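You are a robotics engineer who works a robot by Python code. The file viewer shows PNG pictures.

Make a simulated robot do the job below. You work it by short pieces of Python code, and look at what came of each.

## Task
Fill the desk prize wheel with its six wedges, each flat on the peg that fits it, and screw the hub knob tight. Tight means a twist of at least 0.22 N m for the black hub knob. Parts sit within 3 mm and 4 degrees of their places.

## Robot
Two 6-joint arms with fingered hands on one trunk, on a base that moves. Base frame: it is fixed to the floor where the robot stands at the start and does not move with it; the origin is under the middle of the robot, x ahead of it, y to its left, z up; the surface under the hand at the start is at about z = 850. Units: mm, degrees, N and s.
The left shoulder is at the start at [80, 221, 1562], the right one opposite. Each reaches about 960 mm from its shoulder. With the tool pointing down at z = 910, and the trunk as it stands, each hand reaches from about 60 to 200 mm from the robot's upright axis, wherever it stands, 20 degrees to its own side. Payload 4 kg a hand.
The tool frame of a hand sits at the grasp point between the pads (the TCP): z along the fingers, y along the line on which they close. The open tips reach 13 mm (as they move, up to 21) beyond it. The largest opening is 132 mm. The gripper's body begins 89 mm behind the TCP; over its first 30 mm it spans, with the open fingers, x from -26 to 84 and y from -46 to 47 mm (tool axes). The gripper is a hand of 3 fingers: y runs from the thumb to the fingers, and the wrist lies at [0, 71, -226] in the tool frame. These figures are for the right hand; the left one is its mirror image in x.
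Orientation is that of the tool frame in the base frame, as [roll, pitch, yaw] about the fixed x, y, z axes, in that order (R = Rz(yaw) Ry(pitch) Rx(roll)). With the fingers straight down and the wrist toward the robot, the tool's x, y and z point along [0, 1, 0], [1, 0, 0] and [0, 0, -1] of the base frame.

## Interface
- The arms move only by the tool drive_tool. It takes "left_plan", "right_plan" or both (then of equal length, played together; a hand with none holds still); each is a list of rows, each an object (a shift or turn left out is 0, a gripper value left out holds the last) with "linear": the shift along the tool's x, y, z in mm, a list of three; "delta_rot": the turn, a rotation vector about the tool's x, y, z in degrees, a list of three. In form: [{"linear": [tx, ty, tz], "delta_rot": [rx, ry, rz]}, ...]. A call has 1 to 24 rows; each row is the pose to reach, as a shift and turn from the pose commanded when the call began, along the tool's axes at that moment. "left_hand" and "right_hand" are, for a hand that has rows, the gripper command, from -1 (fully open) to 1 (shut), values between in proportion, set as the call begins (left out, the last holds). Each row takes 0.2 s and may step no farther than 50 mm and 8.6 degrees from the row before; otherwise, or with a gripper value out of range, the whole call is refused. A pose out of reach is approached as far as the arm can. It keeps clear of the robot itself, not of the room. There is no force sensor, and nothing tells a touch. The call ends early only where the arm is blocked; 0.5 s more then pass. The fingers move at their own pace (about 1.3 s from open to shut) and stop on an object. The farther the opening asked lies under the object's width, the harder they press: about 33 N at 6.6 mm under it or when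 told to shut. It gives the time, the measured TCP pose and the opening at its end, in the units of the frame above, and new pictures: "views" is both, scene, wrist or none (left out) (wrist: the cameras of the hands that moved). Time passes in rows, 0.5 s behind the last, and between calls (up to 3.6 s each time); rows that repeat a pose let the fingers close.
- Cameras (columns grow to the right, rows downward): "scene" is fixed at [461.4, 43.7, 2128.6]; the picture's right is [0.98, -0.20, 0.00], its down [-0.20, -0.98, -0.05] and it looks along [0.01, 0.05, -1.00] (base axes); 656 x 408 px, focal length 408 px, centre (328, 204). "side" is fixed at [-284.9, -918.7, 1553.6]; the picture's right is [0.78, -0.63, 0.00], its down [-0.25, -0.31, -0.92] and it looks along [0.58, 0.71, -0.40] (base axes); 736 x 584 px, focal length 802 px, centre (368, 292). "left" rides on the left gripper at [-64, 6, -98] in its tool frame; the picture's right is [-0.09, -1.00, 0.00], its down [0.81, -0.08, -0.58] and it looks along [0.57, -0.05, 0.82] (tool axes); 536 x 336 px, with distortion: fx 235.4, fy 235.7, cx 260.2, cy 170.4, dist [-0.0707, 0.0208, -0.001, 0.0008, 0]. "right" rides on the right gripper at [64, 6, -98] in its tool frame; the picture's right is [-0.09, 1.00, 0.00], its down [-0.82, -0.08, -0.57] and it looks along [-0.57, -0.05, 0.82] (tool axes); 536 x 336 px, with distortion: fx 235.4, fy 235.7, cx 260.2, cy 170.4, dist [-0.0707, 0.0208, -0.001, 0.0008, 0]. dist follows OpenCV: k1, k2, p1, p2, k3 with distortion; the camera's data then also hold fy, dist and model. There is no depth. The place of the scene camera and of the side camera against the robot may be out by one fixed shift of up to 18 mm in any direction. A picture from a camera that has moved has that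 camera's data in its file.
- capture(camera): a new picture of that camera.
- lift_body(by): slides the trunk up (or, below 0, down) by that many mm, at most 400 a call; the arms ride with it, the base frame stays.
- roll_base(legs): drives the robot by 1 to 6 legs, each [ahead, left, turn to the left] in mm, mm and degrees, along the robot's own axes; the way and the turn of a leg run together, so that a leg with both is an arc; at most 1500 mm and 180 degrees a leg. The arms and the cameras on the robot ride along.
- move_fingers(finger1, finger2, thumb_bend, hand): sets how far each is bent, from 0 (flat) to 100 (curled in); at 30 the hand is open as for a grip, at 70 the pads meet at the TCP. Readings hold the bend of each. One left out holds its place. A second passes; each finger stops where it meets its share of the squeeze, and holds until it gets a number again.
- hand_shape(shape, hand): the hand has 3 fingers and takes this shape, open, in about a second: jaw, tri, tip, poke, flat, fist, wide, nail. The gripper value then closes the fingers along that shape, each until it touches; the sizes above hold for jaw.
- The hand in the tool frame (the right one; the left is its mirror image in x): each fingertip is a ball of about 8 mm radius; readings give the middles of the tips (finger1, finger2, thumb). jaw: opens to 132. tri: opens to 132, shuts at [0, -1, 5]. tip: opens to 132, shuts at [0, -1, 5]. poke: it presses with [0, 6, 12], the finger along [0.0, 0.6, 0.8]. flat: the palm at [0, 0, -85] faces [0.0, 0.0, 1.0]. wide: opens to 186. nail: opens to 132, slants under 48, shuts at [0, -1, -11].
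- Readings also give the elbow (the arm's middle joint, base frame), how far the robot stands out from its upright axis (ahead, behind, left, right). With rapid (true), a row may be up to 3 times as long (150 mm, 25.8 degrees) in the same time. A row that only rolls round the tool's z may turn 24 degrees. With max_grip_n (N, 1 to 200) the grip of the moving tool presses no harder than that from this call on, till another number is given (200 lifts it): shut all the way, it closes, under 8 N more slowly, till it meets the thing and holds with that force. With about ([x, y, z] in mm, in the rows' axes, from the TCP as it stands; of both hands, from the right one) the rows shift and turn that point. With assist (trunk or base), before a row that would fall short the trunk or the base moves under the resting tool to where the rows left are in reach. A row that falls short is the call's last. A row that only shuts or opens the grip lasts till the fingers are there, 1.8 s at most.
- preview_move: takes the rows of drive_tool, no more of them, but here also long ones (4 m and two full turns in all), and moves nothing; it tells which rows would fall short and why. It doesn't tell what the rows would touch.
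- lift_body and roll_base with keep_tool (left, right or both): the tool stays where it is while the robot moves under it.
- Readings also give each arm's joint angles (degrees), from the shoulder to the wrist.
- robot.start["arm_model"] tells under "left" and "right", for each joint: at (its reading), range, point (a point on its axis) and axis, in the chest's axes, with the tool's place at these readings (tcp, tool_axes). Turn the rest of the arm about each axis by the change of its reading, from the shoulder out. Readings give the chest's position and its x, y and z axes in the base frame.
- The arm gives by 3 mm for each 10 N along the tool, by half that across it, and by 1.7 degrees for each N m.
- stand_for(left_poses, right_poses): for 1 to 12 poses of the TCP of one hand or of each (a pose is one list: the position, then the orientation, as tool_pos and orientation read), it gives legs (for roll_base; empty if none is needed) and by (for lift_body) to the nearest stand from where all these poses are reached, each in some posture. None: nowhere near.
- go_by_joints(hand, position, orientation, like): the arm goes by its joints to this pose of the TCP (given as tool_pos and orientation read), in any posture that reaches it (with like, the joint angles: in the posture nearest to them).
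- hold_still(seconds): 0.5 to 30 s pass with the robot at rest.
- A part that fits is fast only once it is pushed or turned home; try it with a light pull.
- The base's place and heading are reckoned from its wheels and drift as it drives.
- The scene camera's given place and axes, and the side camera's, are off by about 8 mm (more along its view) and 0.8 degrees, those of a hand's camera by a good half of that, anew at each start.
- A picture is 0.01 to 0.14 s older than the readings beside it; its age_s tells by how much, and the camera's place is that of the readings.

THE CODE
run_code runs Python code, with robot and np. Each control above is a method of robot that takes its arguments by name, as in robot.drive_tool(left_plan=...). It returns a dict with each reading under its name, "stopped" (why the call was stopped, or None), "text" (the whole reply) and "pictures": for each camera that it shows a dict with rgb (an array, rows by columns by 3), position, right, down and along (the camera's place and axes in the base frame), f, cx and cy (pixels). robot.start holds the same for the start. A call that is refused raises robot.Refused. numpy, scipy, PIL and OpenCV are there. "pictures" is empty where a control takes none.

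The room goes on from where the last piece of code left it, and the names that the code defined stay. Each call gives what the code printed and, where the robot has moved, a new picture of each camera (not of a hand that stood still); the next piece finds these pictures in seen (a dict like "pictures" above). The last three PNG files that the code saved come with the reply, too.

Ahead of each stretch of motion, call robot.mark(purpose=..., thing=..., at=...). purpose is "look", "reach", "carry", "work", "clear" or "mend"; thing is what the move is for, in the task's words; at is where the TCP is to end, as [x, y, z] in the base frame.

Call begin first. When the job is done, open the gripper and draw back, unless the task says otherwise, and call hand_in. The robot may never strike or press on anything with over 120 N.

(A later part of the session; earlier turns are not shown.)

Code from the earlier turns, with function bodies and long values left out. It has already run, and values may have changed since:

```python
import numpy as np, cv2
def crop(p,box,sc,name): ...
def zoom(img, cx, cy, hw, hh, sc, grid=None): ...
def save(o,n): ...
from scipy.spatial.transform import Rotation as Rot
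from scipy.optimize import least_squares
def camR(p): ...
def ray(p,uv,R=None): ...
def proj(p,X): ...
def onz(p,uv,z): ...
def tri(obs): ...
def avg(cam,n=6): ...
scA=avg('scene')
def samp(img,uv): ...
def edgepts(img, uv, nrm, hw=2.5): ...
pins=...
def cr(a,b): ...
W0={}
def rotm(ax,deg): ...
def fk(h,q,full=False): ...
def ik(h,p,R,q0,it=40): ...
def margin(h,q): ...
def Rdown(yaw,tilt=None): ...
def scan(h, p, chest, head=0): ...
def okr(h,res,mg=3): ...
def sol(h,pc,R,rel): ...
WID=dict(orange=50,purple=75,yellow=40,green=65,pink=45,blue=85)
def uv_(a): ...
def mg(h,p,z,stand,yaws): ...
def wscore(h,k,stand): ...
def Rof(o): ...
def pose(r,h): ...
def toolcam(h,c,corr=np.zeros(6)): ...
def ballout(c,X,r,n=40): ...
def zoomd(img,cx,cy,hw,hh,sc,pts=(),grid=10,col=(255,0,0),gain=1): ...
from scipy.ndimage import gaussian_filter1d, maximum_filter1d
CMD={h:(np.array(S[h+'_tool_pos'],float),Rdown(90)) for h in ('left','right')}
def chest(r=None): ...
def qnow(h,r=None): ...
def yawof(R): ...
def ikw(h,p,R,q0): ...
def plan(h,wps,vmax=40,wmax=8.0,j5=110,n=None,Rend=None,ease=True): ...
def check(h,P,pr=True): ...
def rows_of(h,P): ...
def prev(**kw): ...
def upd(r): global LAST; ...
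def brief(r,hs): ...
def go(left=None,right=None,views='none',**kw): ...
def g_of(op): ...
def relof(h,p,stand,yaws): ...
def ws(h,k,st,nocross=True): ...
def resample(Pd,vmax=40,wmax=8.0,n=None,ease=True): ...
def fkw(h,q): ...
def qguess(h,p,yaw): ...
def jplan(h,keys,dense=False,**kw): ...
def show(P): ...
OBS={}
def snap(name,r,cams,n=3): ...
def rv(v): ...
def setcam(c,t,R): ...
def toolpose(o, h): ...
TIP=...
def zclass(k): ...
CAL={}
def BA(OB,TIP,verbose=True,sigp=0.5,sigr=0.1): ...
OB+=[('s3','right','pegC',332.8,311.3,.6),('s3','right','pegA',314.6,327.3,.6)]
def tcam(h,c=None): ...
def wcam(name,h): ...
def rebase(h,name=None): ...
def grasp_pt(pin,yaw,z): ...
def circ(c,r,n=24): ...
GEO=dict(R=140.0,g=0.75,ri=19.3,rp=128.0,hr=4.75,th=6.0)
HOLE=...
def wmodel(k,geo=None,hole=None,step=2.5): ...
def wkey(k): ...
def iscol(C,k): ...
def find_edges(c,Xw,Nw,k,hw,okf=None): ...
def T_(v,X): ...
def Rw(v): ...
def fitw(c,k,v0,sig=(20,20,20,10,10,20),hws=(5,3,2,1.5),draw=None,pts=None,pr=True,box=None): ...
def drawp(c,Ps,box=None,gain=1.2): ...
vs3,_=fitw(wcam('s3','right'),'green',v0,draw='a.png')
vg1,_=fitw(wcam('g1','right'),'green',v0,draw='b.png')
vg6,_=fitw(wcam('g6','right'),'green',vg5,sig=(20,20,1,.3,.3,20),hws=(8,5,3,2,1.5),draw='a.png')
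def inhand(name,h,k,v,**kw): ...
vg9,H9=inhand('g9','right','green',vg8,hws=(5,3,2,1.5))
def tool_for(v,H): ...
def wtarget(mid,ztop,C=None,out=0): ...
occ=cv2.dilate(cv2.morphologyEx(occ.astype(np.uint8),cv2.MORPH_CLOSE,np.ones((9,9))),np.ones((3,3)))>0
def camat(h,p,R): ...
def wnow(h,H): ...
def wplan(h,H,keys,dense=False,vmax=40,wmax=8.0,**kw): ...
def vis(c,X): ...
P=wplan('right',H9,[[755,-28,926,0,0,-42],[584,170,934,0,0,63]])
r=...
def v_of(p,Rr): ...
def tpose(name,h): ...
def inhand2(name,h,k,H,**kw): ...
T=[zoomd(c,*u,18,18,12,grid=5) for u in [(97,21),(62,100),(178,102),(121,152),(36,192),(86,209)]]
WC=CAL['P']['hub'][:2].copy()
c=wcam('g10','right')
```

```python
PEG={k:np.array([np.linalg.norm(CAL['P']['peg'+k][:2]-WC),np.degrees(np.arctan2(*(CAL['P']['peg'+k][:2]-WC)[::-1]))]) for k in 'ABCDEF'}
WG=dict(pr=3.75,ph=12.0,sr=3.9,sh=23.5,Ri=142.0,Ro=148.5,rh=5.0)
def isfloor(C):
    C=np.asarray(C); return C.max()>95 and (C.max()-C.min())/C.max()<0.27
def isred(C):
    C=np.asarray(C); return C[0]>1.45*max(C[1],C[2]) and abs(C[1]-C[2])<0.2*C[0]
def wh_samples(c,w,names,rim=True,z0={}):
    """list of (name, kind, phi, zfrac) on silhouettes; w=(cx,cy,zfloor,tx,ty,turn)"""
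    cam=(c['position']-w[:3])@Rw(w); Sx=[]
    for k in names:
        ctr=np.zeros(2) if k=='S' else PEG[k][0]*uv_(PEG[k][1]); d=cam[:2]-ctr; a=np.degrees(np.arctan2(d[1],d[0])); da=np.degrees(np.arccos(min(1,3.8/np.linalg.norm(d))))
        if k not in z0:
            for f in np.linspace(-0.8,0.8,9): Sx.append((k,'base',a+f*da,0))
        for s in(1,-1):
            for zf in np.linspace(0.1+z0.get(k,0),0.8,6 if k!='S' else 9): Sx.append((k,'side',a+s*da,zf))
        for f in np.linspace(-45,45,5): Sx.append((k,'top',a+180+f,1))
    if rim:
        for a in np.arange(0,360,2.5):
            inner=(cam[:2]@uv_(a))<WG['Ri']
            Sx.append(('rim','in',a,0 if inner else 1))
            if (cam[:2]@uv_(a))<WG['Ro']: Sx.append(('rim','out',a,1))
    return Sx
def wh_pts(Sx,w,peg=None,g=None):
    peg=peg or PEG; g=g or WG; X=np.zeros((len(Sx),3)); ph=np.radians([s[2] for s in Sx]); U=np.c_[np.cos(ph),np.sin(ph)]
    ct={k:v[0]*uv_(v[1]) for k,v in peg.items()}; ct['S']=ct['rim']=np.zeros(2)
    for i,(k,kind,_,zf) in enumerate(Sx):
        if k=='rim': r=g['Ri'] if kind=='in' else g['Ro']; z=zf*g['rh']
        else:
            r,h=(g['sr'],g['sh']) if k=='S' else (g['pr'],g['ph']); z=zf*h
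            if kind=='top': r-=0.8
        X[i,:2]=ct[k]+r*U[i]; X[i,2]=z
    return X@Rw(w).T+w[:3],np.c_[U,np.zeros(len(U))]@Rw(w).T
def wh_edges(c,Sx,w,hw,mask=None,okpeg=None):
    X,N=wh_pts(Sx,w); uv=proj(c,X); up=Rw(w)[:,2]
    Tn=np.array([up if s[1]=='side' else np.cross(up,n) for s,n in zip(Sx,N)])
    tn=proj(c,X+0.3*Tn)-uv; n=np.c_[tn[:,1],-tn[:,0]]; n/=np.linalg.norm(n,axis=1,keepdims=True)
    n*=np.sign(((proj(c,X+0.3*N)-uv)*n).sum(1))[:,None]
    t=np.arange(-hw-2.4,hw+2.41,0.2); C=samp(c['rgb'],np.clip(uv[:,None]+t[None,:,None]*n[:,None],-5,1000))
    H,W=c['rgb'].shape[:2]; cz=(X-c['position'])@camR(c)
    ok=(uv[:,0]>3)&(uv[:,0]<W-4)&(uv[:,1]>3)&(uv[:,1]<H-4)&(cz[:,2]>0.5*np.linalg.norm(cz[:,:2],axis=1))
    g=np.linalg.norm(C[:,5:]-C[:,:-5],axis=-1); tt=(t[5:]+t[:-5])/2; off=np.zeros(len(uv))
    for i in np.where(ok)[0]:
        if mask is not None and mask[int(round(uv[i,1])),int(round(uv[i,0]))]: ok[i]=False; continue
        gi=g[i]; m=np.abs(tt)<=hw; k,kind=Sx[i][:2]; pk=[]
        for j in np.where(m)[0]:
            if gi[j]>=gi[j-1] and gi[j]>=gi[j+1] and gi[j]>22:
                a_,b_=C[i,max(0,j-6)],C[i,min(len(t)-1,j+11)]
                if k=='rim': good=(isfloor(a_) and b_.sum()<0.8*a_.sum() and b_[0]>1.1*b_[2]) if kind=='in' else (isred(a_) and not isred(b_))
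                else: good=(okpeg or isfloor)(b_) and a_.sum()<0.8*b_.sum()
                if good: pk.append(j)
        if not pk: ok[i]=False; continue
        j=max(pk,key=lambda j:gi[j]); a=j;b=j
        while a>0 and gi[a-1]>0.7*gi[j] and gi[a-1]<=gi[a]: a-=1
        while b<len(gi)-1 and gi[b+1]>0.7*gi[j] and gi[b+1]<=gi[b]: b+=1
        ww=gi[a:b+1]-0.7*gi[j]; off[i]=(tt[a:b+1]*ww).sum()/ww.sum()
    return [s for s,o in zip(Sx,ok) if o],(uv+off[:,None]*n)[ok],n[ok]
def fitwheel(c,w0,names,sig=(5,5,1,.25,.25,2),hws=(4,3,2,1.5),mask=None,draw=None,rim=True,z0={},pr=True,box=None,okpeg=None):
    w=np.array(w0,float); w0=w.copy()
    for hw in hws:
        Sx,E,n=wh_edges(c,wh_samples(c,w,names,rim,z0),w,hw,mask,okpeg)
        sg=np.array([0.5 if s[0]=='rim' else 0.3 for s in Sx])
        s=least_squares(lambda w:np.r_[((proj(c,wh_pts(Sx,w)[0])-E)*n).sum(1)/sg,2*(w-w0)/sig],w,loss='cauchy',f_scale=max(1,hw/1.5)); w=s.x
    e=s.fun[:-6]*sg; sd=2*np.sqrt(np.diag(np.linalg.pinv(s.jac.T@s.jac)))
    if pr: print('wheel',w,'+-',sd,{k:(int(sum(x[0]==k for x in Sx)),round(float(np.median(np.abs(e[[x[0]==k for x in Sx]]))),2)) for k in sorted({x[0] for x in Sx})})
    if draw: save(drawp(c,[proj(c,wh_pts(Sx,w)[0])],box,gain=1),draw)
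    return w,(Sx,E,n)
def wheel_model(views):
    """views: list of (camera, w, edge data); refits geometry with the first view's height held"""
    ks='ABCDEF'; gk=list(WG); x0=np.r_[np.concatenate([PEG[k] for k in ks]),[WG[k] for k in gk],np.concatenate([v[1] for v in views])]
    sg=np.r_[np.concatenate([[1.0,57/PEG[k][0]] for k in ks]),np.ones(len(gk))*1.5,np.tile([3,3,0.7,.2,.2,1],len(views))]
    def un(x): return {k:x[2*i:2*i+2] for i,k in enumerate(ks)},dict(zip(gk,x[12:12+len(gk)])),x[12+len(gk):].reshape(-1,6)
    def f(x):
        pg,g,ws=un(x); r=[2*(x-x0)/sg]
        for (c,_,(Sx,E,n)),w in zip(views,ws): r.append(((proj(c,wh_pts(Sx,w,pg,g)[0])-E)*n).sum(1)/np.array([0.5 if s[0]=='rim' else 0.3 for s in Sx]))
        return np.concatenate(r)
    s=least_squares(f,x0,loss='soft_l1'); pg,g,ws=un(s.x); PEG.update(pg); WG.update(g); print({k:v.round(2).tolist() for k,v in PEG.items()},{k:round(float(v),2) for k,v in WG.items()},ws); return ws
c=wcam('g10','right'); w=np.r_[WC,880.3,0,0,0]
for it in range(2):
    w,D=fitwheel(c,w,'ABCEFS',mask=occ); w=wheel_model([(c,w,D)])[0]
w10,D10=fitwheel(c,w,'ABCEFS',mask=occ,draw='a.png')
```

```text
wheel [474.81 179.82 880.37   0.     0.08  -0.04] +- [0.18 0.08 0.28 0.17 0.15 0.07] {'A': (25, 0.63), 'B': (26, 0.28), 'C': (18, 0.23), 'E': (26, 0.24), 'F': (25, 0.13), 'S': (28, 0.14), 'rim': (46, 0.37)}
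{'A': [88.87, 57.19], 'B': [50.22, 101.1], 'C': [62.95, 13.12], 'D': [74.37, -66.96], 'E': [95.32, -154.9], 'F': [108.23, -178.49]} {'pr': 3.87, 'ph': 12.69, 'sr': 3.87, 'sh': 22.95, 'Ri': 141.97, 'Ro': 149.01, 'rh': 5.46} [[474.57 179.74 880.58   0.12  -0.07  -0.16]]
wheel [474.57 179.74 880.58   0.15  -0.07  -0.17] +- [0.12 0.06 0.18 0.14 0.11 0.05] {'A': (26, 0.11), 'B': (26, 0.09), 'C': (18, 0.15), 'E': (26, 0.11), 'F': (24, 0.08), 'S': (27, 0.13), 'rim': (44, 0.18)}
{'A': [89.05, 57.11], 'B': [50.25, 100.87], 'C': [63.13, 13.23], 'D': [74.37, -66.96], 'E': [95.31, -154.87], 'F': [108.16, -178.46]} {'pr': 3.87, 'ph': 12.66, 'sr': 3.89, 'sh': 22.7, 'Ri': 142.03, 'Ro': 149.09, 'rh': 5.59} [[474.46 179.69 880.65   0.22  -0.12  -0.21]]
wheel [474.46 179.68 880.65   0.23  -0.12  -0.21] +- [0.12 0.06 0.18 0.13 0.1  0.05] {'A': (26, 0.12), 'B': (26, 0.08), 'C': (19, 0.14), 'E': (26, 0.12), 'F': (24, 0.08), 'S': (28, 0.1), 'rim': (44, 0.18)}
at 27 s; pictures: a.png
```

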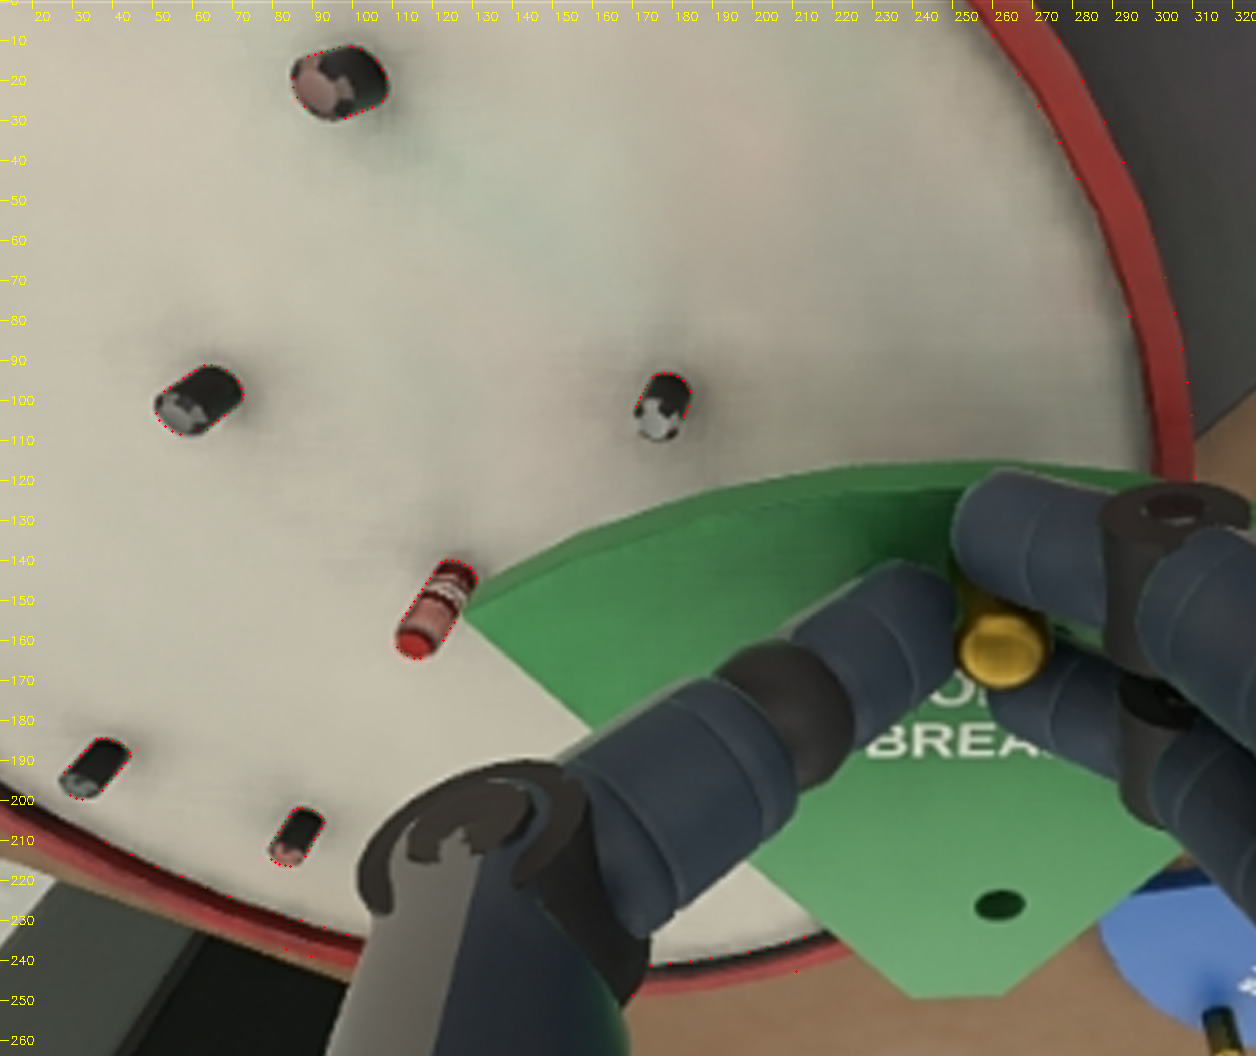

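```python
def wpts(k,par,tpl):
    w,hr_,ha,ri,R,hrad=par; g=GEO['g']; X=[]
    for lb,t in tpl:
        if lb<2: s=1-2*lb; X.append(t*uv_(s*w/2)-g*uv_(s*(w/2+90)))
        elif lb==2: X.append(R*uv_(t))
        elif lb==3: X.append([(ri*uv_(w/2)-g*uv_(w/2+90))[0],t])
        else: X.append(hr_*uv_(ha)+hrad*uv_(t))
    X=np.array(X); return np.c_[X,np.zeros(len(X))]
def template(k):
    w=WID[k]/2
    return [(lb,t) for lb in(0,1) for t in np.arange(23,137,2.5)]+[(2,a) for a in np.arange(-w+2,w-1.9,2.5/2.2)]+[(3,t*19*np.sin(np.radians(w))) for t in np.linspace(-.6,.6,5)]+[(4,a) for a in range(0,360,20)]
def shapefit(k,views,sigz=0.5,sigt=0.25,sigR=0.01,apply=False,bias=False):
    tpl=template(k); D=[]
    for c,v in views:
        X,N,Lb=wmodel(k); E,n,ok=find_edges(c,T_(v,X),N@Rw(v).T,k,1.5); D.append((c,[t for t,o in zip(tpl,ok) if o],E[ok],n[ok]))
    x0=np.r_[WID[k],HOLE[k],GEO['ri'],GEO['R'],GEO['hr'],0,np.concatenate([np.r_[v[:3],0,0,v[5]] for c,v in views])]
    sg=np.r_[3,3,3,1,sigR,1,1 if bias else 1e-3,np.tile([9,9,sigz,sigt,sigt,5],len(views))]
    def f(x):
        r=[2*(x-x0)/sg]
        for (c,tp,E,n),v in zip(D,x[7:].reshape(-1,6)): r.append((((proj(c,T_(v,wpts(k,x[:6],tp)))-E)*n).sum(1)+x[6])/0.3)
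        return np.concatenate(r)
    s=least_squares(f,x0,loss='cauchy'); sd=2*np.sqrt(np.diag(np.linalg.pinv(s.jac.T@s.jac)))
    print(k,'w,hr,ha,ri,R,hrad,bias',s.x[:7],'+-',sd[:7],'n',[len(d[1]) for d in D]); return s.x[:7],s.x[7:].reshape(-1,6)
vs=[]
for nm,v in (('s3',vs3),('g1',vg1),('g6',vg6)):
    c=wcam(nm,'right'); v,_=fitw(c,'green',np.r_[v[:2],858.8,0,0,v[5]],sig=(9,9,1,.3,.3,5),pr=False); vs.append((c,v))
print(shapefit('green',vs,sigR=1)[1])
SC=dict(CAL['sc']); SC['rgb']=scA['rgb']; WP={}
for k in WID:
    pin=onz(SC,pins[k],877.3); v=np.r_[pin[:2],858.8,0,0,W0[k][2]-0.6]
    v,_=fitw(SC,k,v,sig=(9,9,.1,.05,.05,5),hws=(2,1.5,1.2),pr=False)
    par,vv=shapefit(k,[(SC,v)],sigz=.1,sigt=.05,bias=True); WP[k]=vv[0]; print('   ',vv[0],pin)
```

```text
green w,hr,ha,ri,R,hrad,bias [ 64.96  50.1   -7.92  19.19 140.02   4.84   0.  ] +- [0.24 0.34 0.18 0.35 0.5  0.1  0.  ] n [156, 122, 122]
[[797.52 -41.17 858.16   0.02  -0.03 -65.8 ]
 [797.42 -41.2  858.5    0.13  -0.   -65.84]
 [780.65 -61.36 858.19   0.13  -0.02 -65.39]]
orange w,hr,ha,ri,R,hrad,bias [ 50.3  107.99  14.11  19.12 140.     3.99   0.03] +- [0.73 0.82 0.43 0.92 0.01 0.65 0.13] n [156]
    [415.3  465.02 858.8   -0.     0.    15.79] [414.72 464.79 877.3 ]
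purple w,hr,ha,ri,R,hrad,bias [ 74.91  95.73 -25.32  19.32 140.     3.98  -0.06] +- [0.82 0.85 0.49 0.88 0.01 0.65 0.12] n [172]
    [617.72 483.65 858.8   -0.     0.     2.94] [617.76 483.62 877.3 ]
yellow w,hr,ha,ri,R,hrad,bias [ 39.64  88.5    0.43  19.36 140.     4.22   0.13] +- [0.7  0.99 0.5  0.81 0.01 0.7  0.13] n [147]
    [748.52 312.46 858.8    0.    -0.   102.83] [747.75 312.06 877.3 ]
green w,hr,ha,ri,R,hrad,bias [ 64.95  49.54  -8.12  19.46 140.     4.36  -0.05] +- [0.86 0.87 0.93 0.95 0.01 0.65 0.13] n [163]
    [798.12 -41.47 858.8    0.     0.   -65.59] [797.69 -41.04 877.3 ]
pink w,hr,ha,ri,R,hrad,bias [ 45.09  74.23   2.8   19.68 140.     4.33   0.02] +- [0.78 0.87 0.62 1.16 0.01 0.68 0.14] n [147]
    [ 938.68 -157.34  858.8     0.      0.    -53.5 ] [ 937.59 -157.24  877.3 ]
blue w,hr,ha,ri,R,hrad,bias [ 85.    62.11  17.77  19.31 140.     4.77   0.03] +- [0.68 0.76 0.68 0.82 0.01 0.51 0.1 ] n [178]
    [ 569.81 -110.76  858.8    -0.      0.    206.07] [ 569.99 -109.88  877.3 ]
at 27 s; pictures: none, as the robot has not moved
```

```python
HOLE.update(green=[50.1,-7.9],orange=[108.1,14.1],purple=[95.5,-25.3],yellow=[88.7,0.4],pink=[74.3,2.8],blue=[62.4,17.8]); GEO['hr']=4.85
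OFFS=dict(yellow=0,green=52.5,orange=110,purple=172.5,pink=232.5,blue=297.5); PEGOF=dict(yellow='A',green='B',orange='F',purple='E',pink='D',blue='C')
BASE=57.2
def target(k,w,lift=0,dmid=0):
    """wedge pose with its hole on the peg, 'lift' mm over the floor; w = wheel pose"""
    mid=BASE+OFFS[k]+dmid; pg=PEG[PEGOF[k]]; Rm_=rotm([0,0,1],mid); K=wkey(k)
    pl=np.r_[pg[0]*uv_(pg[1]),GEO['th']+lift]+Rm_@(K['base']-K['hole'])
    return v_of(w[:3]+Rw(w)@pl,Rw(w)@Rm_)
def relerr(k,v,w):
    """wedge against wheel, in the wheel's frame"""
    K=wkey(k); pg=PEG[PEGOF[k]]; f=lambda X:(T_(v,X)-w[:3])@Rw(w)
    hl=f(K['hole']); Rr=Rw(w).T@Rw(v); dm=(yawof(Rr)-BASE-OFFS[k]+180)%360-180
    print('  hole-peg',hl[:2]-pg[0]*uv_(pg[1]),'underside over floor: hole %.1f'%(hl[2]-6),[round(f(K[a])[2]-6,1) for a in('cL','cR','iL')],'dmid %.2f'%dm,'tilt',np.degrees(Rr[:2,2]),'origin',f(np.zeros(3))[:2],'corner r',[round(float(np.linalg.norm(f(K[a])[:2])),1) for a in('cL','cR')])
vg10,H10=inhand2('g10','right','green',H9,hws=(3,2,1.5))
CMD['right']=tpose('g10','right')
wl=np.r_[w10[:3],0,0,w10[5]]; t=target('green',wl,16.5); print(t)
robot.mark(purpose='carry',thing='green wedge',at=tool_for(target('green',wl),H10)[0].tolist())
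P=wplan('right',H10,[t+[22,-14,20,0,0,-6],t+[0,0,9,0,0,0],t],vmax=30); show(P); check('right',P)
r=robot.preview_move(right_plan=rows_of('right',P[:24])); print(r['text'])
if 'every row is in reach' in r['text']:
    r=go(right=P); print(r['right_fingertips'],r['right_bend'])
    snap('g11',r,['right','side','scene'])
    vg11,H11=inhand2('g11','right','green',H10,hws=(3,2,1.5))
    w11,D11=fitwheel(wcam('g11','right'),wl,'CDS',mask=occ,draw='a.png'); relerr('green',vg11,w11)
```

```text
green pose [584.94 169.15 934.73   0.39   0.6   63.32] +- [0.71 0.23 0.71 0.43 0.32 0.43] n [31, 22, 28, 5, 18] med [0.0, -0.04, -0.01, 0.13, 0.06] mad 0.08
  in tool: pin base [ 1.18  2.35 16.09] normal [-5.95  4.37] heading 9.33
[432.53 300.66 903.15   0.     0.   109.49]
571,181,950 y75 t6 | 551,200,950 y81 t6 | 531,219,949 y88 t7 | 511,237,947 y94 t7 | 490,255,945 y100 t7 | 468,272,942 y107 t7 | 446,288,938 y113 t7 | 429,299,928 y118 t7 | 429,299,919 y118 t7
right 9 rows; qmin [ -55.   11.   51.   24. -109.   53.] qmax [ -30.   26.   79.   33. -105.   75.] err 0.0 tilt 7.4 end [ -55.   26.   51.   24. -105.   53.] dq [4. 3. 5. 1. 2. 4.]
every row is in reach
right fingertips at the last pose, as now bent (base frame): [[428.0, 311.0, 913.0], [441.0, 291.0, 915.0], [420.0, 293.0, 915.0]]
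right t 29.8 pos [427.4 298.8 918.9] ori [175.5, 6.0, 118.6] d [-1.76 -0.58 -0.15] dr [ 0.01 -0.1   0.26] open 3.9 q [-55.8, 25.6, 0.0, 52.1, 24.0, -104.4, 53.2] stopped None
[[12.3, 6.4, 4.8], [-12.8, 8.5, 5.0], [0.4, -10.1, 2.2]] [71.0, 70.0, 68.0]
green pose [430.77 300.8  903.18   0.24  -0.26 109.95] +- [0.47 0.47 0.66 0.27 0.4  0.38] n [31, 22, 36, 5, 18] med [0.0, 0.04, 0.04, 0.03, -0.08] mad 0.09
  in tool: pin base [ 1.66  2.21 15.64] normal [-6.12  4.17] heading 9.13
wheel [476.13 178.35 879.58  -0.05   0.02  -0.2 ] +- [0.19 0.3  0.28 0.15 0.13 0.26] {'C': (22, 0.32), 'D': (26, 0.12), 'S': (11, 0.36), 'rim': (95, 0.2)}
  hole-peg [-2.86  1.7 ] underside over floor: hole 17.5 [np.float64(17.2), np.float64(18.1), np.float64(17.3)] dmid 0.45 tilt [-0.29 -0.29] origin [-1.71  2.1 ] corner r [142.6, 141.7]
at 30 s; pictures: scene, right, side, a.png
```

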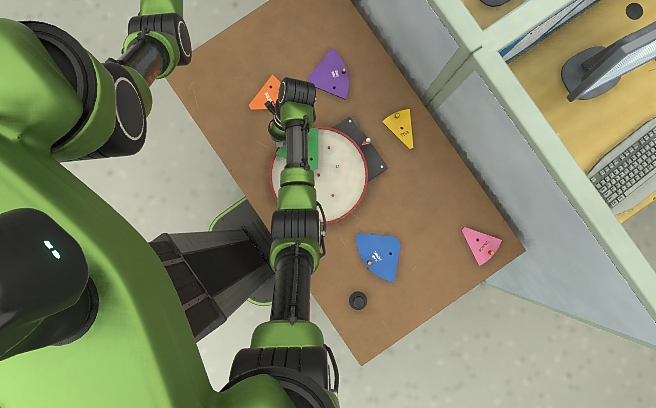

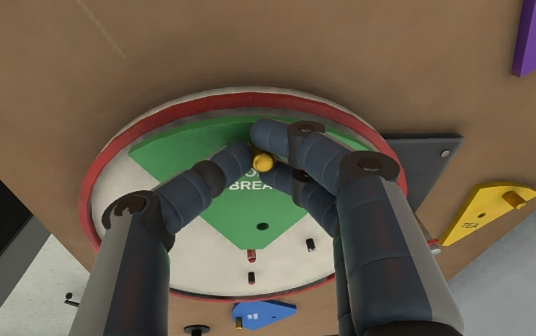

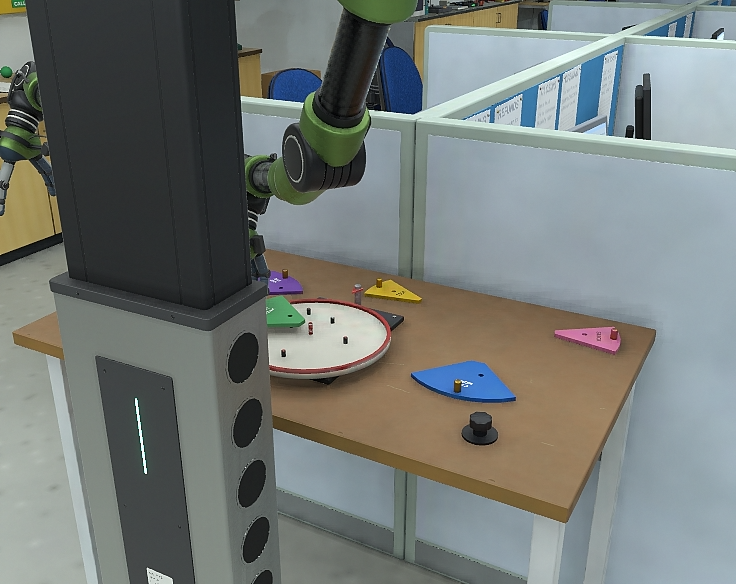

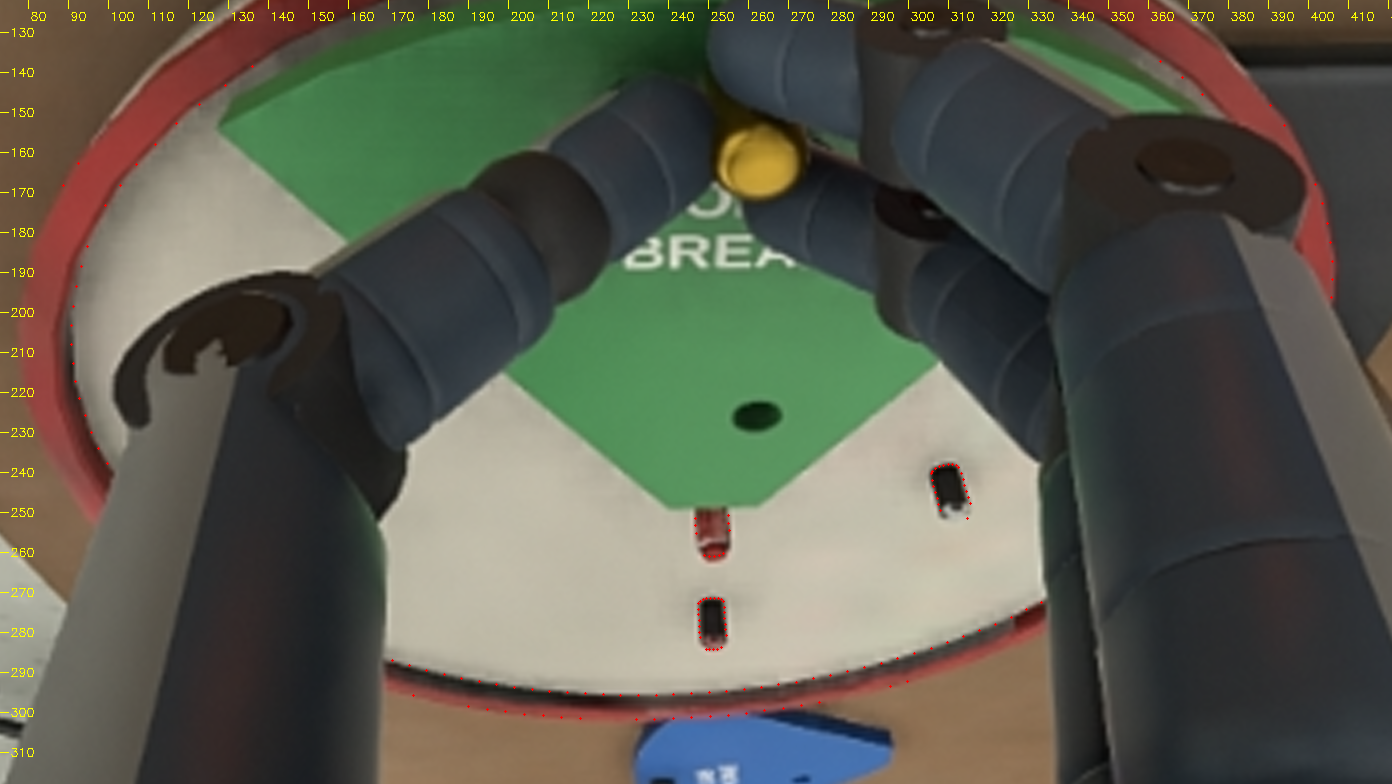

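```python
def isfloor(C):
    C=np.asarray(C); return C.max()>60 and (C.max()-C.min())/C.max()<0.27
def wh_edges(c,Sx,w,hw,mask=None,okpeg=None):
    X,N=wh_pts(Sx,w); uv=proj(c,X); up=Rw(w)[:,2]
    Tn=np.array([up if s[1]=='side' else np.cross(up,n) for s,n in zip(Sx,N)])
    tn=proj(c,X+0.3*Tn)-uv; n=np.c_[tn[:,1],-tn[:,0]]; n/=np.linalg.norm(n,axis=1,keepdims=True)
    n*=np.sign(((proj(c,X+0.3*N)-uv)*n).sum(1))[:,None]
    t=np.arange(-hw-2.4,hw+2.41,0.2); C=samp(c['rgb'],np.clip(uv[:,None]+t[None,:,None]*n[:,None],-5,1000))
    H,W=c['rgb'].shape[:2]; cz=(X-c['position'])@camR(c)
    ok=(uv[:,0]>3)&(uv[:,0]<W-4)&(uv[:,1]>3)&(uv[:,1]<H-4)&(cz[:,2]>0.5*np.linalg.norm(cz[:,:2],axis=1))
    g=np.linalg.norm(C[:,5:]-C[:,:-5],axis=-1); tt=(t[5:]+t[:-5])/2; off=np.zeros(len(uv))
    for i in np.where(ok)[0]:
        if mask is not None and mask[int(round(uv[i,1])),int(round(uv[i,0]))]: ok[i]=False; continue
        gi=g[i]; m=np.abs(tt)<=hw; k,kind,_,zf=Sx[i]; pk=[]
        for j in np.where(m)[0]:
            if gi[j]>=gi[j-1] and gi[j]>=gi[j+1] and gi[j]>14:
                a_,b_=C[i,max(0,j-6)],C[i,min(len(t)-1,j+11)]
                if k=='rim':
                    if kind=='out': good=isred(a_) and not isred(b_)
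                    elif kind=='intop' or zf==1: good=isred(b_) and (not isred(a_) or a_[0]<0.7*b_[0])
                    else: good=isfloor(a_) and b_.sum()<0.8*a_.sum()
                else: good=(okpeg or isfloor)(b_) and a_.sum()<0.8*b_.sum()
                if good: pk.append(j)
        if not pk: ok[i]=False; continue
        j=max(pk,key=lambda j:gi[j]); a=j;b=j
        while a>0 and gi[a-1]>0.7*gi[j] and gi[a-1]<=gi[a]: a-=1
        while b<len(gi)-1 and gi[b+1]>0.7*gi[j] and gi[b+1]<=gi[b]: b+=1
        ww=gi[a:b+1]-0.7*gi[j]; off[i]=(tt[a:b+1]*ww).sum()/ww.sum()
    return [s for s,o in zip(Sx,ok) if o],(uv+off[:,None]*n)[ok],n[ok]
c10=wcam('g10','right'); c11=wcam('g11','right')
w11,D11=fitwheel(c11,w11,'CDS',mask=occ,hws=(2,1.5)); relerr('green',vg11,w11)
w10,D10=fitwheel(c10,w10,'ABCEFS',mask=occ,hws=(2,1.5))
ws=wheel_model([(c10,w10,D10),(c11,w11,D11)]); w10=ws[0]
w11,D11=fitwheel(c11,ws[1],'CDS',mask=occ,hws=(2,1.5),draw='a.png'); relerr('green',vg11,w11)
print({k:round((PEG[PEGOF[k]][1]-HOLE[k][1]-OFFS[k])%360,2) for k in OFFS})
save(zoomd(OBS['g11']['side'],300,320,45,35,12),'b.png')
```

```text
wheel [476.15 178.51 879.51  -0.15   0.04  -0.28] +- [0.16 0.21 0.24 0.12 0.11 0.23] {'C': (22, 0.29), 'D': (26, 0.12), 'S': (9, 0.27), 'rim': (139, 0.22)}
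  hole-peg [-2.95  1.49] underside over floor: hole 17.7 [np.float64(17.4), np.float64(18.5), np.float64(17.4)] dmid 0.53 tilt [-0.3  -0.39] origin [-1.73  1.9 ] corner r [142.5, 141.5]
wheel [474.46 179.68 880.66   0.21  -0.13  -0.21] +- [0.11 0.06 0.17 0.12 0.1  0.05] {'A': (26, 0.11), 'B': (26, 0.08), 'C': (18, 0.13), 'E': (26, 0.11), 'F': (24, 0.09), 'S': (28, 0.1), 'rim': (63, 0.18)}
{'A': [88.9, 57.14], 'B': [50.24, 101.04], 'C': [62.81, 13.06], 'D': [74.67, -66.74], 'E': [95.43, -154.95], 'F': [108.27, -178.52]} {'pr': 3.89, 'ph': 12.62, 'sr': 3.87, 'sh': 23.13, 'Ri': 141.88, 'Ro': 148.96, 'rh': 5.84} [[474.59 179.74 880.58   0.19  -0.07  -0.12]
 [476.09 178.8  879.56  -0.17   0.06  -0.49]]
wheel [476.11 178.82 879.55  -0.18   0.07  -0.52] +- [0.15 0.19 0.21 0.1  0.1  0.22] {'C': (22, 0.14), 'D': (26, 0.12), 'S': (11, 0.45), 'rim': (141, 0.19)}
  hole-peg [-2.98  1.16] underside over floor: hole 17.6 [np.float64(17.3), np.float64(18.5), np.float64(17.3)] dmid 0.77 tilt [-0.33 -0.42] origin [-1.7   1.57] corner r [142.3, 141.2]
{'yellow': np.float64(56.74), 'green': np.float64(56.44), 'orange': np.float64(57.38), 'purple': np.float64(57.85), 'pink': np.float64(57.96), 'blue': np.float64(57.76)}
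at 30 s; pictures: a.png, b.png
```

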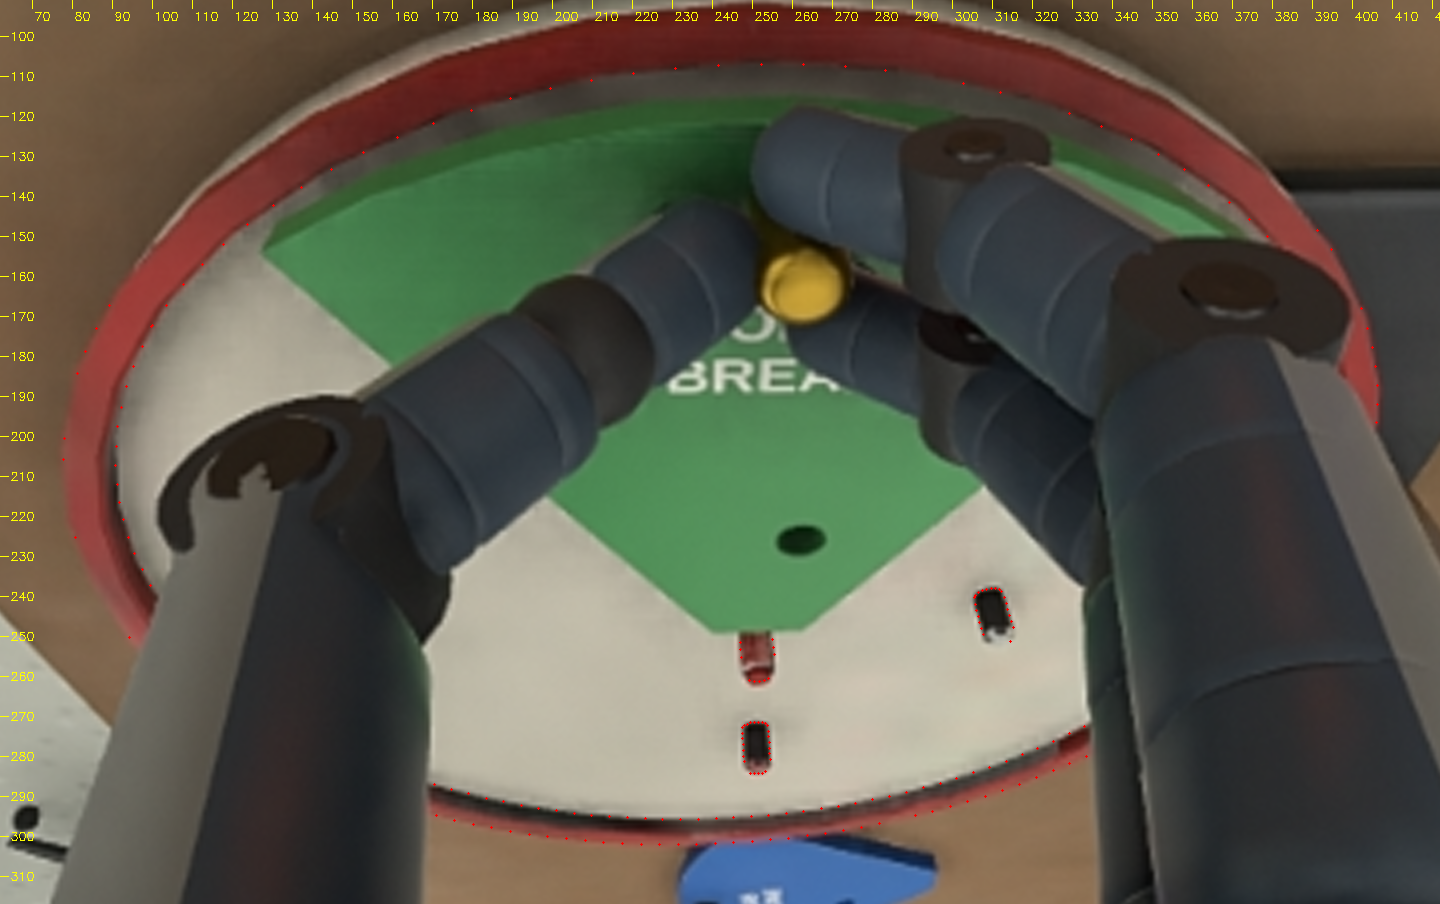

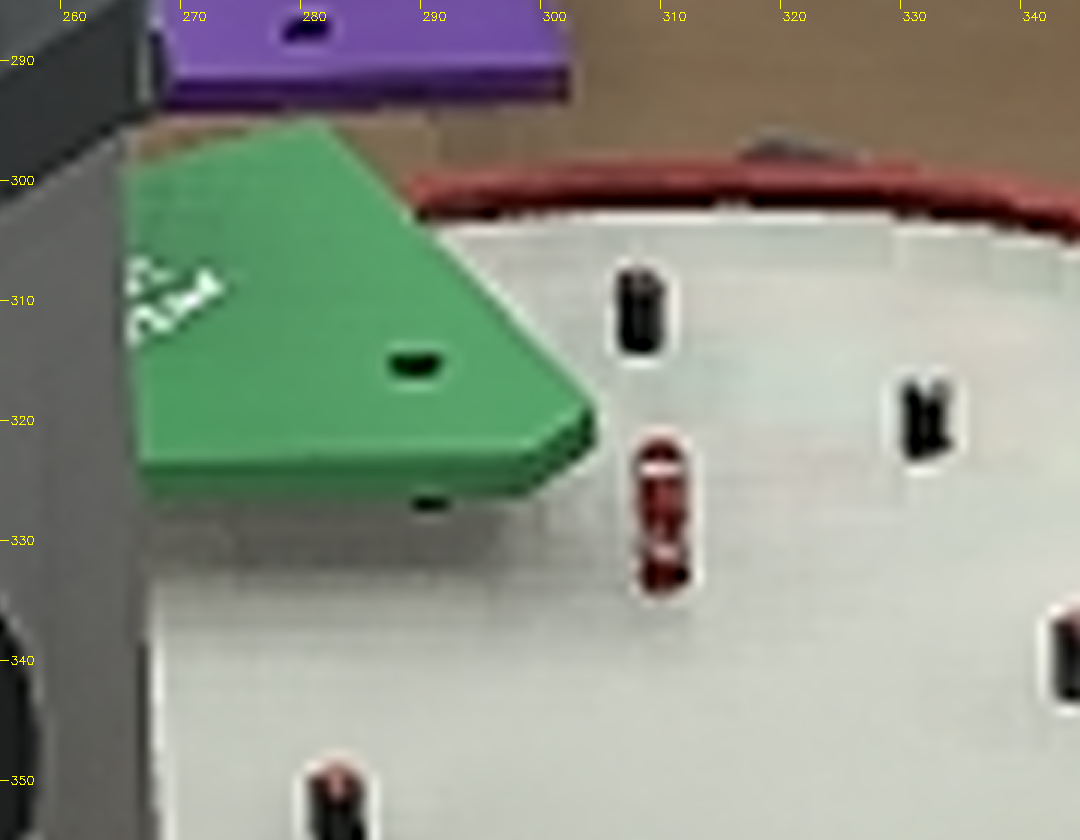

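```python
def relmove(h,name,H,vt):
    """commanded pose that brings the held part to vt, judged from the picture 'name'"""
    pm,Rm_=tpose(name,h); pt,Rt=tool_for(vt,H); p0,R0=OBS[name]['cmd'][h]
    return p0+(pt-pm),Rt@Rm_.T@R0
Hm=((H10[0]+H11[0])/2,Rot.from_matrix([H10[1],H11[1]]).mean().as_matrix())
w=w11+[-0.7,0.5,0.5,0,0,0]; w[3:5]=0
P=[relmove('right','g11',H11,target('green',w,l)) for l in (16,14,11.5,8.5)]
for p,R in P: print(p-CMD['right'][0],np.degrees(Rot.from_matrix(R@CMD['right'][1].T).as_rotvec()))
r=go(right=P); print(r['right_fingertips'],r['right_bend'])
snap('g12',r,['right','side'])
vg12,H12=inhand2('g12','right','green',H11,hws=(4,3,2,1.5))
w12,D12=fitwheel(wcam('g12','right'),w11,'CDS',mask=occ,draw='a.png'); relerr('green',vg12,w12)
save(zoomd(OBS['g12']['side'],300,320,45,35,12),'b.png')
```

```text
[ 3.26 -0.22 -1.1 ] [-0.24  0.27 -0.77]
[ 3.26 -0.22 -3.1 ] [-0.24  0.27 -0.77]
[ 3.26 -0.22 -5.6 ] [-0.24  0.27 -0.77]
[ 3.26 -0.22 -8.6 ] [-0.24  0.27 -0.77]
right t 30.9 pos [431.1 297.7 909.4] ori [175.4, 6.2, 118.0] d [-1.31 -1.46 -1.04] dr [ 0.11 -0.55  0.44] open 3.8 q [-55.4, 26.3, 0.0, 49.3, 23.9, -102.5, 52.5] stopped None
[[12.3, 6.4, 4.8], [-12.8, 8.5, 5.0], [0.4, -10.1, 2.2]] [71.0, 70.0, 68.0]
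green pose [434.12 299.01 893.54  -4.33  -2.33 109.18] +- [0.48 0.46 0.58 0.25 0.47 0.39] n [32, 23, 34, 5, 18] med [0.01, 0.03, -0.05, -0.03, -0.05] mad 0.10
  in tool: pin base [ 0.76  1.97 16.05] normal [-1.35  4.55] heading 8.88
wheel [476.25 178.34 879.53  -0.22  -0.11  -0.57] +- [0.14 0.18 0.18 0.09 0.11 0.22] {'C': (21, 0.14), 'D': (26, 0.14), 'S': (11, 0.36), 'rim': (139, 0.16)}
  hole-peg [-0.85 -0.33] underside over floor: hole 14.9 [np.float64(8.4), np.float64(10.3), np.float64(17.4)] dmid 0.02 tilt [-2.25  4.08] origin [-0.26  0.09] corner r [139.9, 139.8]
at 31 s; pictures: scene, right, side, a.png, b.png
```

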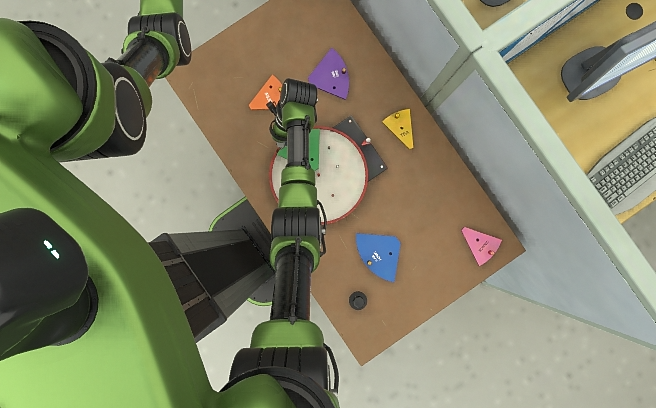

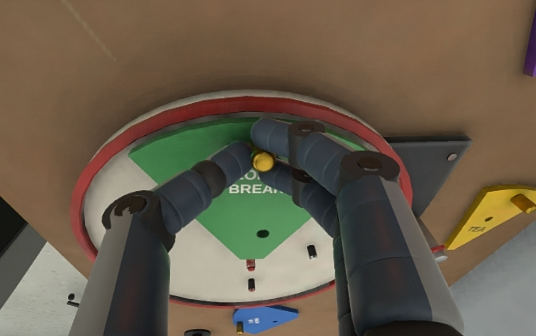

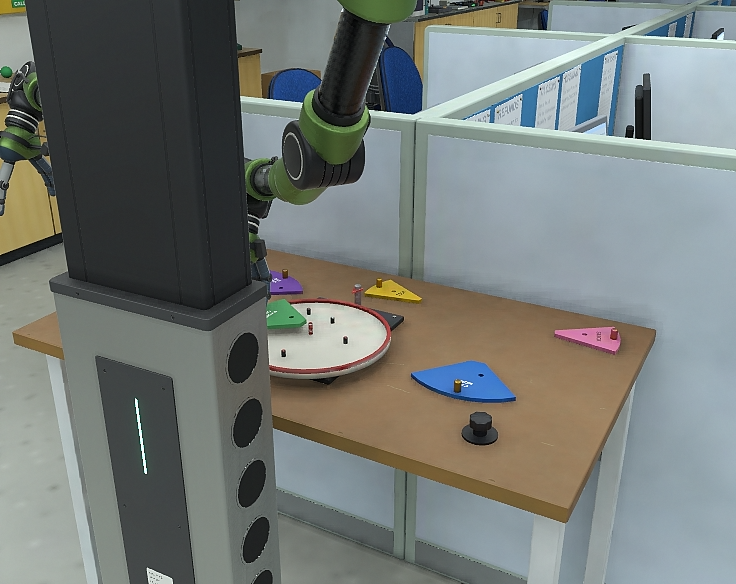

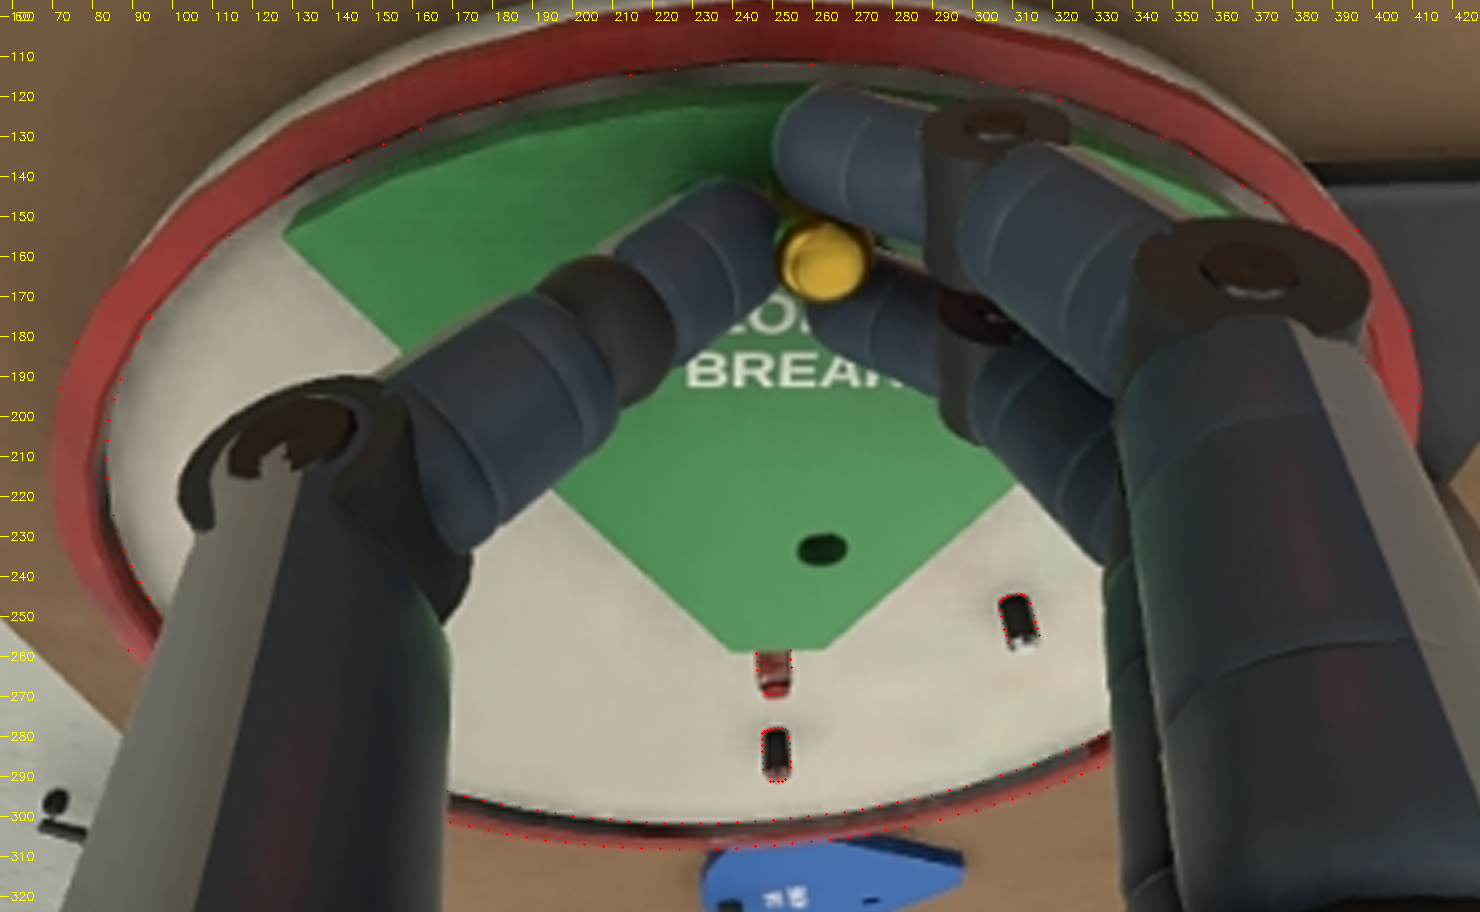

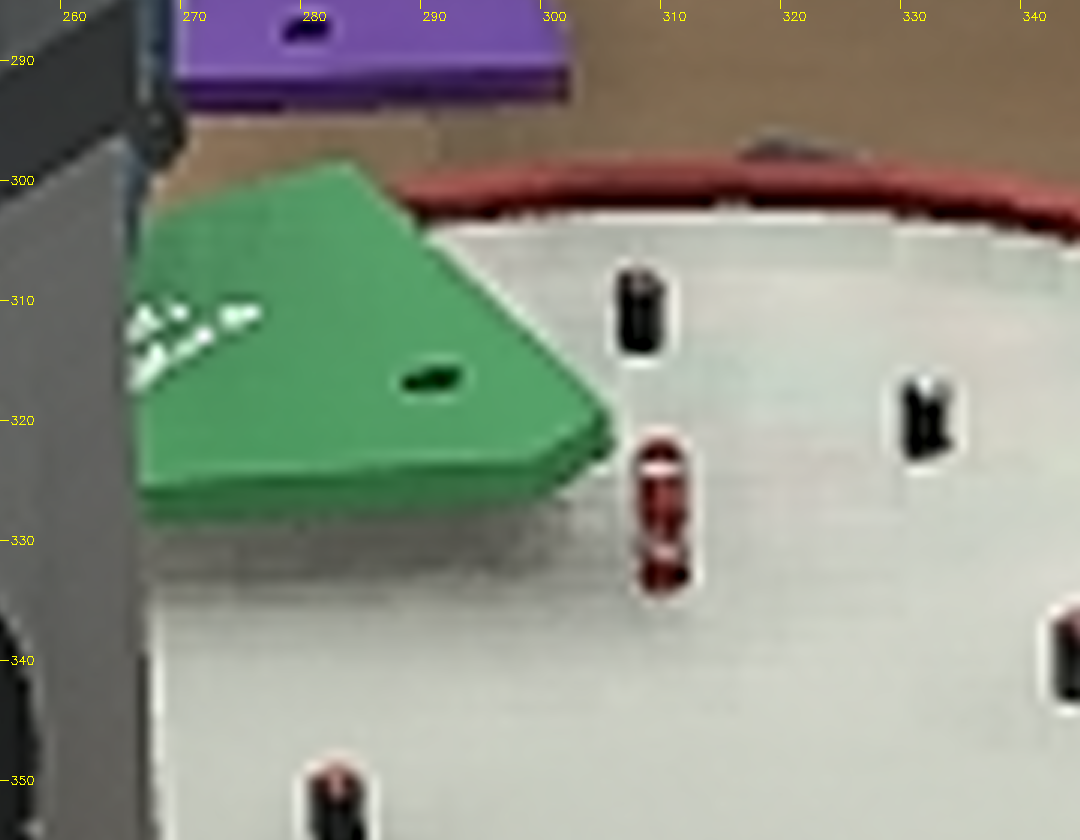

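```python
for nm,v in (('g1',vs[1][1]),('g6',vs[2][1]),('g10',vg10)):
    c=wcam(nm,'right'); out=[]
    for a in np.arange(-2,22,2.):
        zz=np.arange(-3,11,0.1); X=np.c_[np.tile(140*uv_(a),(len(zz),1)),-zz]; C=samp(c['rgb'],proj(c,T_(v,X)))
        gch=C[:,1]-C[:,0]; g=np.abs(np.gradient(gaussian_filter1d(C[:,1],2))); g2=np.abs(np.gradient(gaussian_filter1d(C[:,0],2)))
        i1=g[:60].argmax(); i2=60+g2[60:].argmax(); out.append(zz[i2]-zz[i1])
    print(nm,np.round(out,1))
def fixcam(name,cam): 
    c=dict(CAL['sd' if cam=='side' else 'sc']); c['rgb']=OBS[name][cam]['rgb']; return c
sd=fixcam('s0','side'); wS,DS=fitwheel(sd,wl,'ABCDEFS',sig=(5,5,.3,.05,.05,2),hws=(1.5,1.2),draw='a.png')
for nm,v in(('g11',vg11),('g12',vg12)):
    c=fixcam(nm,'side'); vv,_=fitw(c,'green',v,sig=(4,4,1,.2,.2,.3),hws=(1.5,1.2),draw='b.png',box=(255,285,320,340)); relerr('green',vv,wS)
```

```text
g1 [6.8 7.1 8.4 7.  8.3 7.3 6.7 8.1 6.7 7.  8.5 6.2]
g6 [6.8 7.1 7.  5.9 6.  7.1 6.8 6.9 6.8 8.8 8.5 6.4]
g10 [5.2 5.9 6.7 7.7 7.8 6.7 7.7 6.4 8.6 6.3 8.5 8.3]
wheel [475.26 180.93 880.57   0.01  -0.     0.07] +- [0.5  0.72 0.4  0.06 0.05 0.15] {'A': (26, 0.09), 'B': (26, 0.34), 'C': (24, 0.29), 'D': (26, 0.16), 'E': (26, 0.18), 'F': (26, 0.11), 'S': (30, 0.32), 'rim': (220, 0.15)}
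green pose [430.03 302.16 903.22   0.21  -1.03 110.09] +- [1.26 1.84 0.96 0.21 0.58 0.4 ] n [23, 46, 11, 5, 18] med [0.02, 0.01, 0.07, -0.16, -0.12] mad 0.10
  hole-peg [-2.16  0.7 ] underside over floor: hole 17.0 [np.float64(15.3), np.float64(18.0), np.float64(16.8)] dmid 0.32 tilt [-1.03 -0.19] origin [-1.26  1.03] corner r [141.6, 140.7]
green pose [434.66 303.05 893.69  -3.68  -2.35 109.24] +- [1.39 2.15 1.09 0.31 0.2  0.29] n [24, 45, 15, 5, 18] med [-0.06, 0.02, -0.06, -0.14, -0.1] mad 0.11
  hole-peg [1.3  1.29] underside over floor: hole 13.0 [np.float64(6.5), np.float64(9.1), np.float64(15.2)] dmid -0.56 tilt [-2.34  3.69] origin [1.39 1.58] corner r [139.5, 141.7]
at 31 s; pictures: a.png, b.png
```

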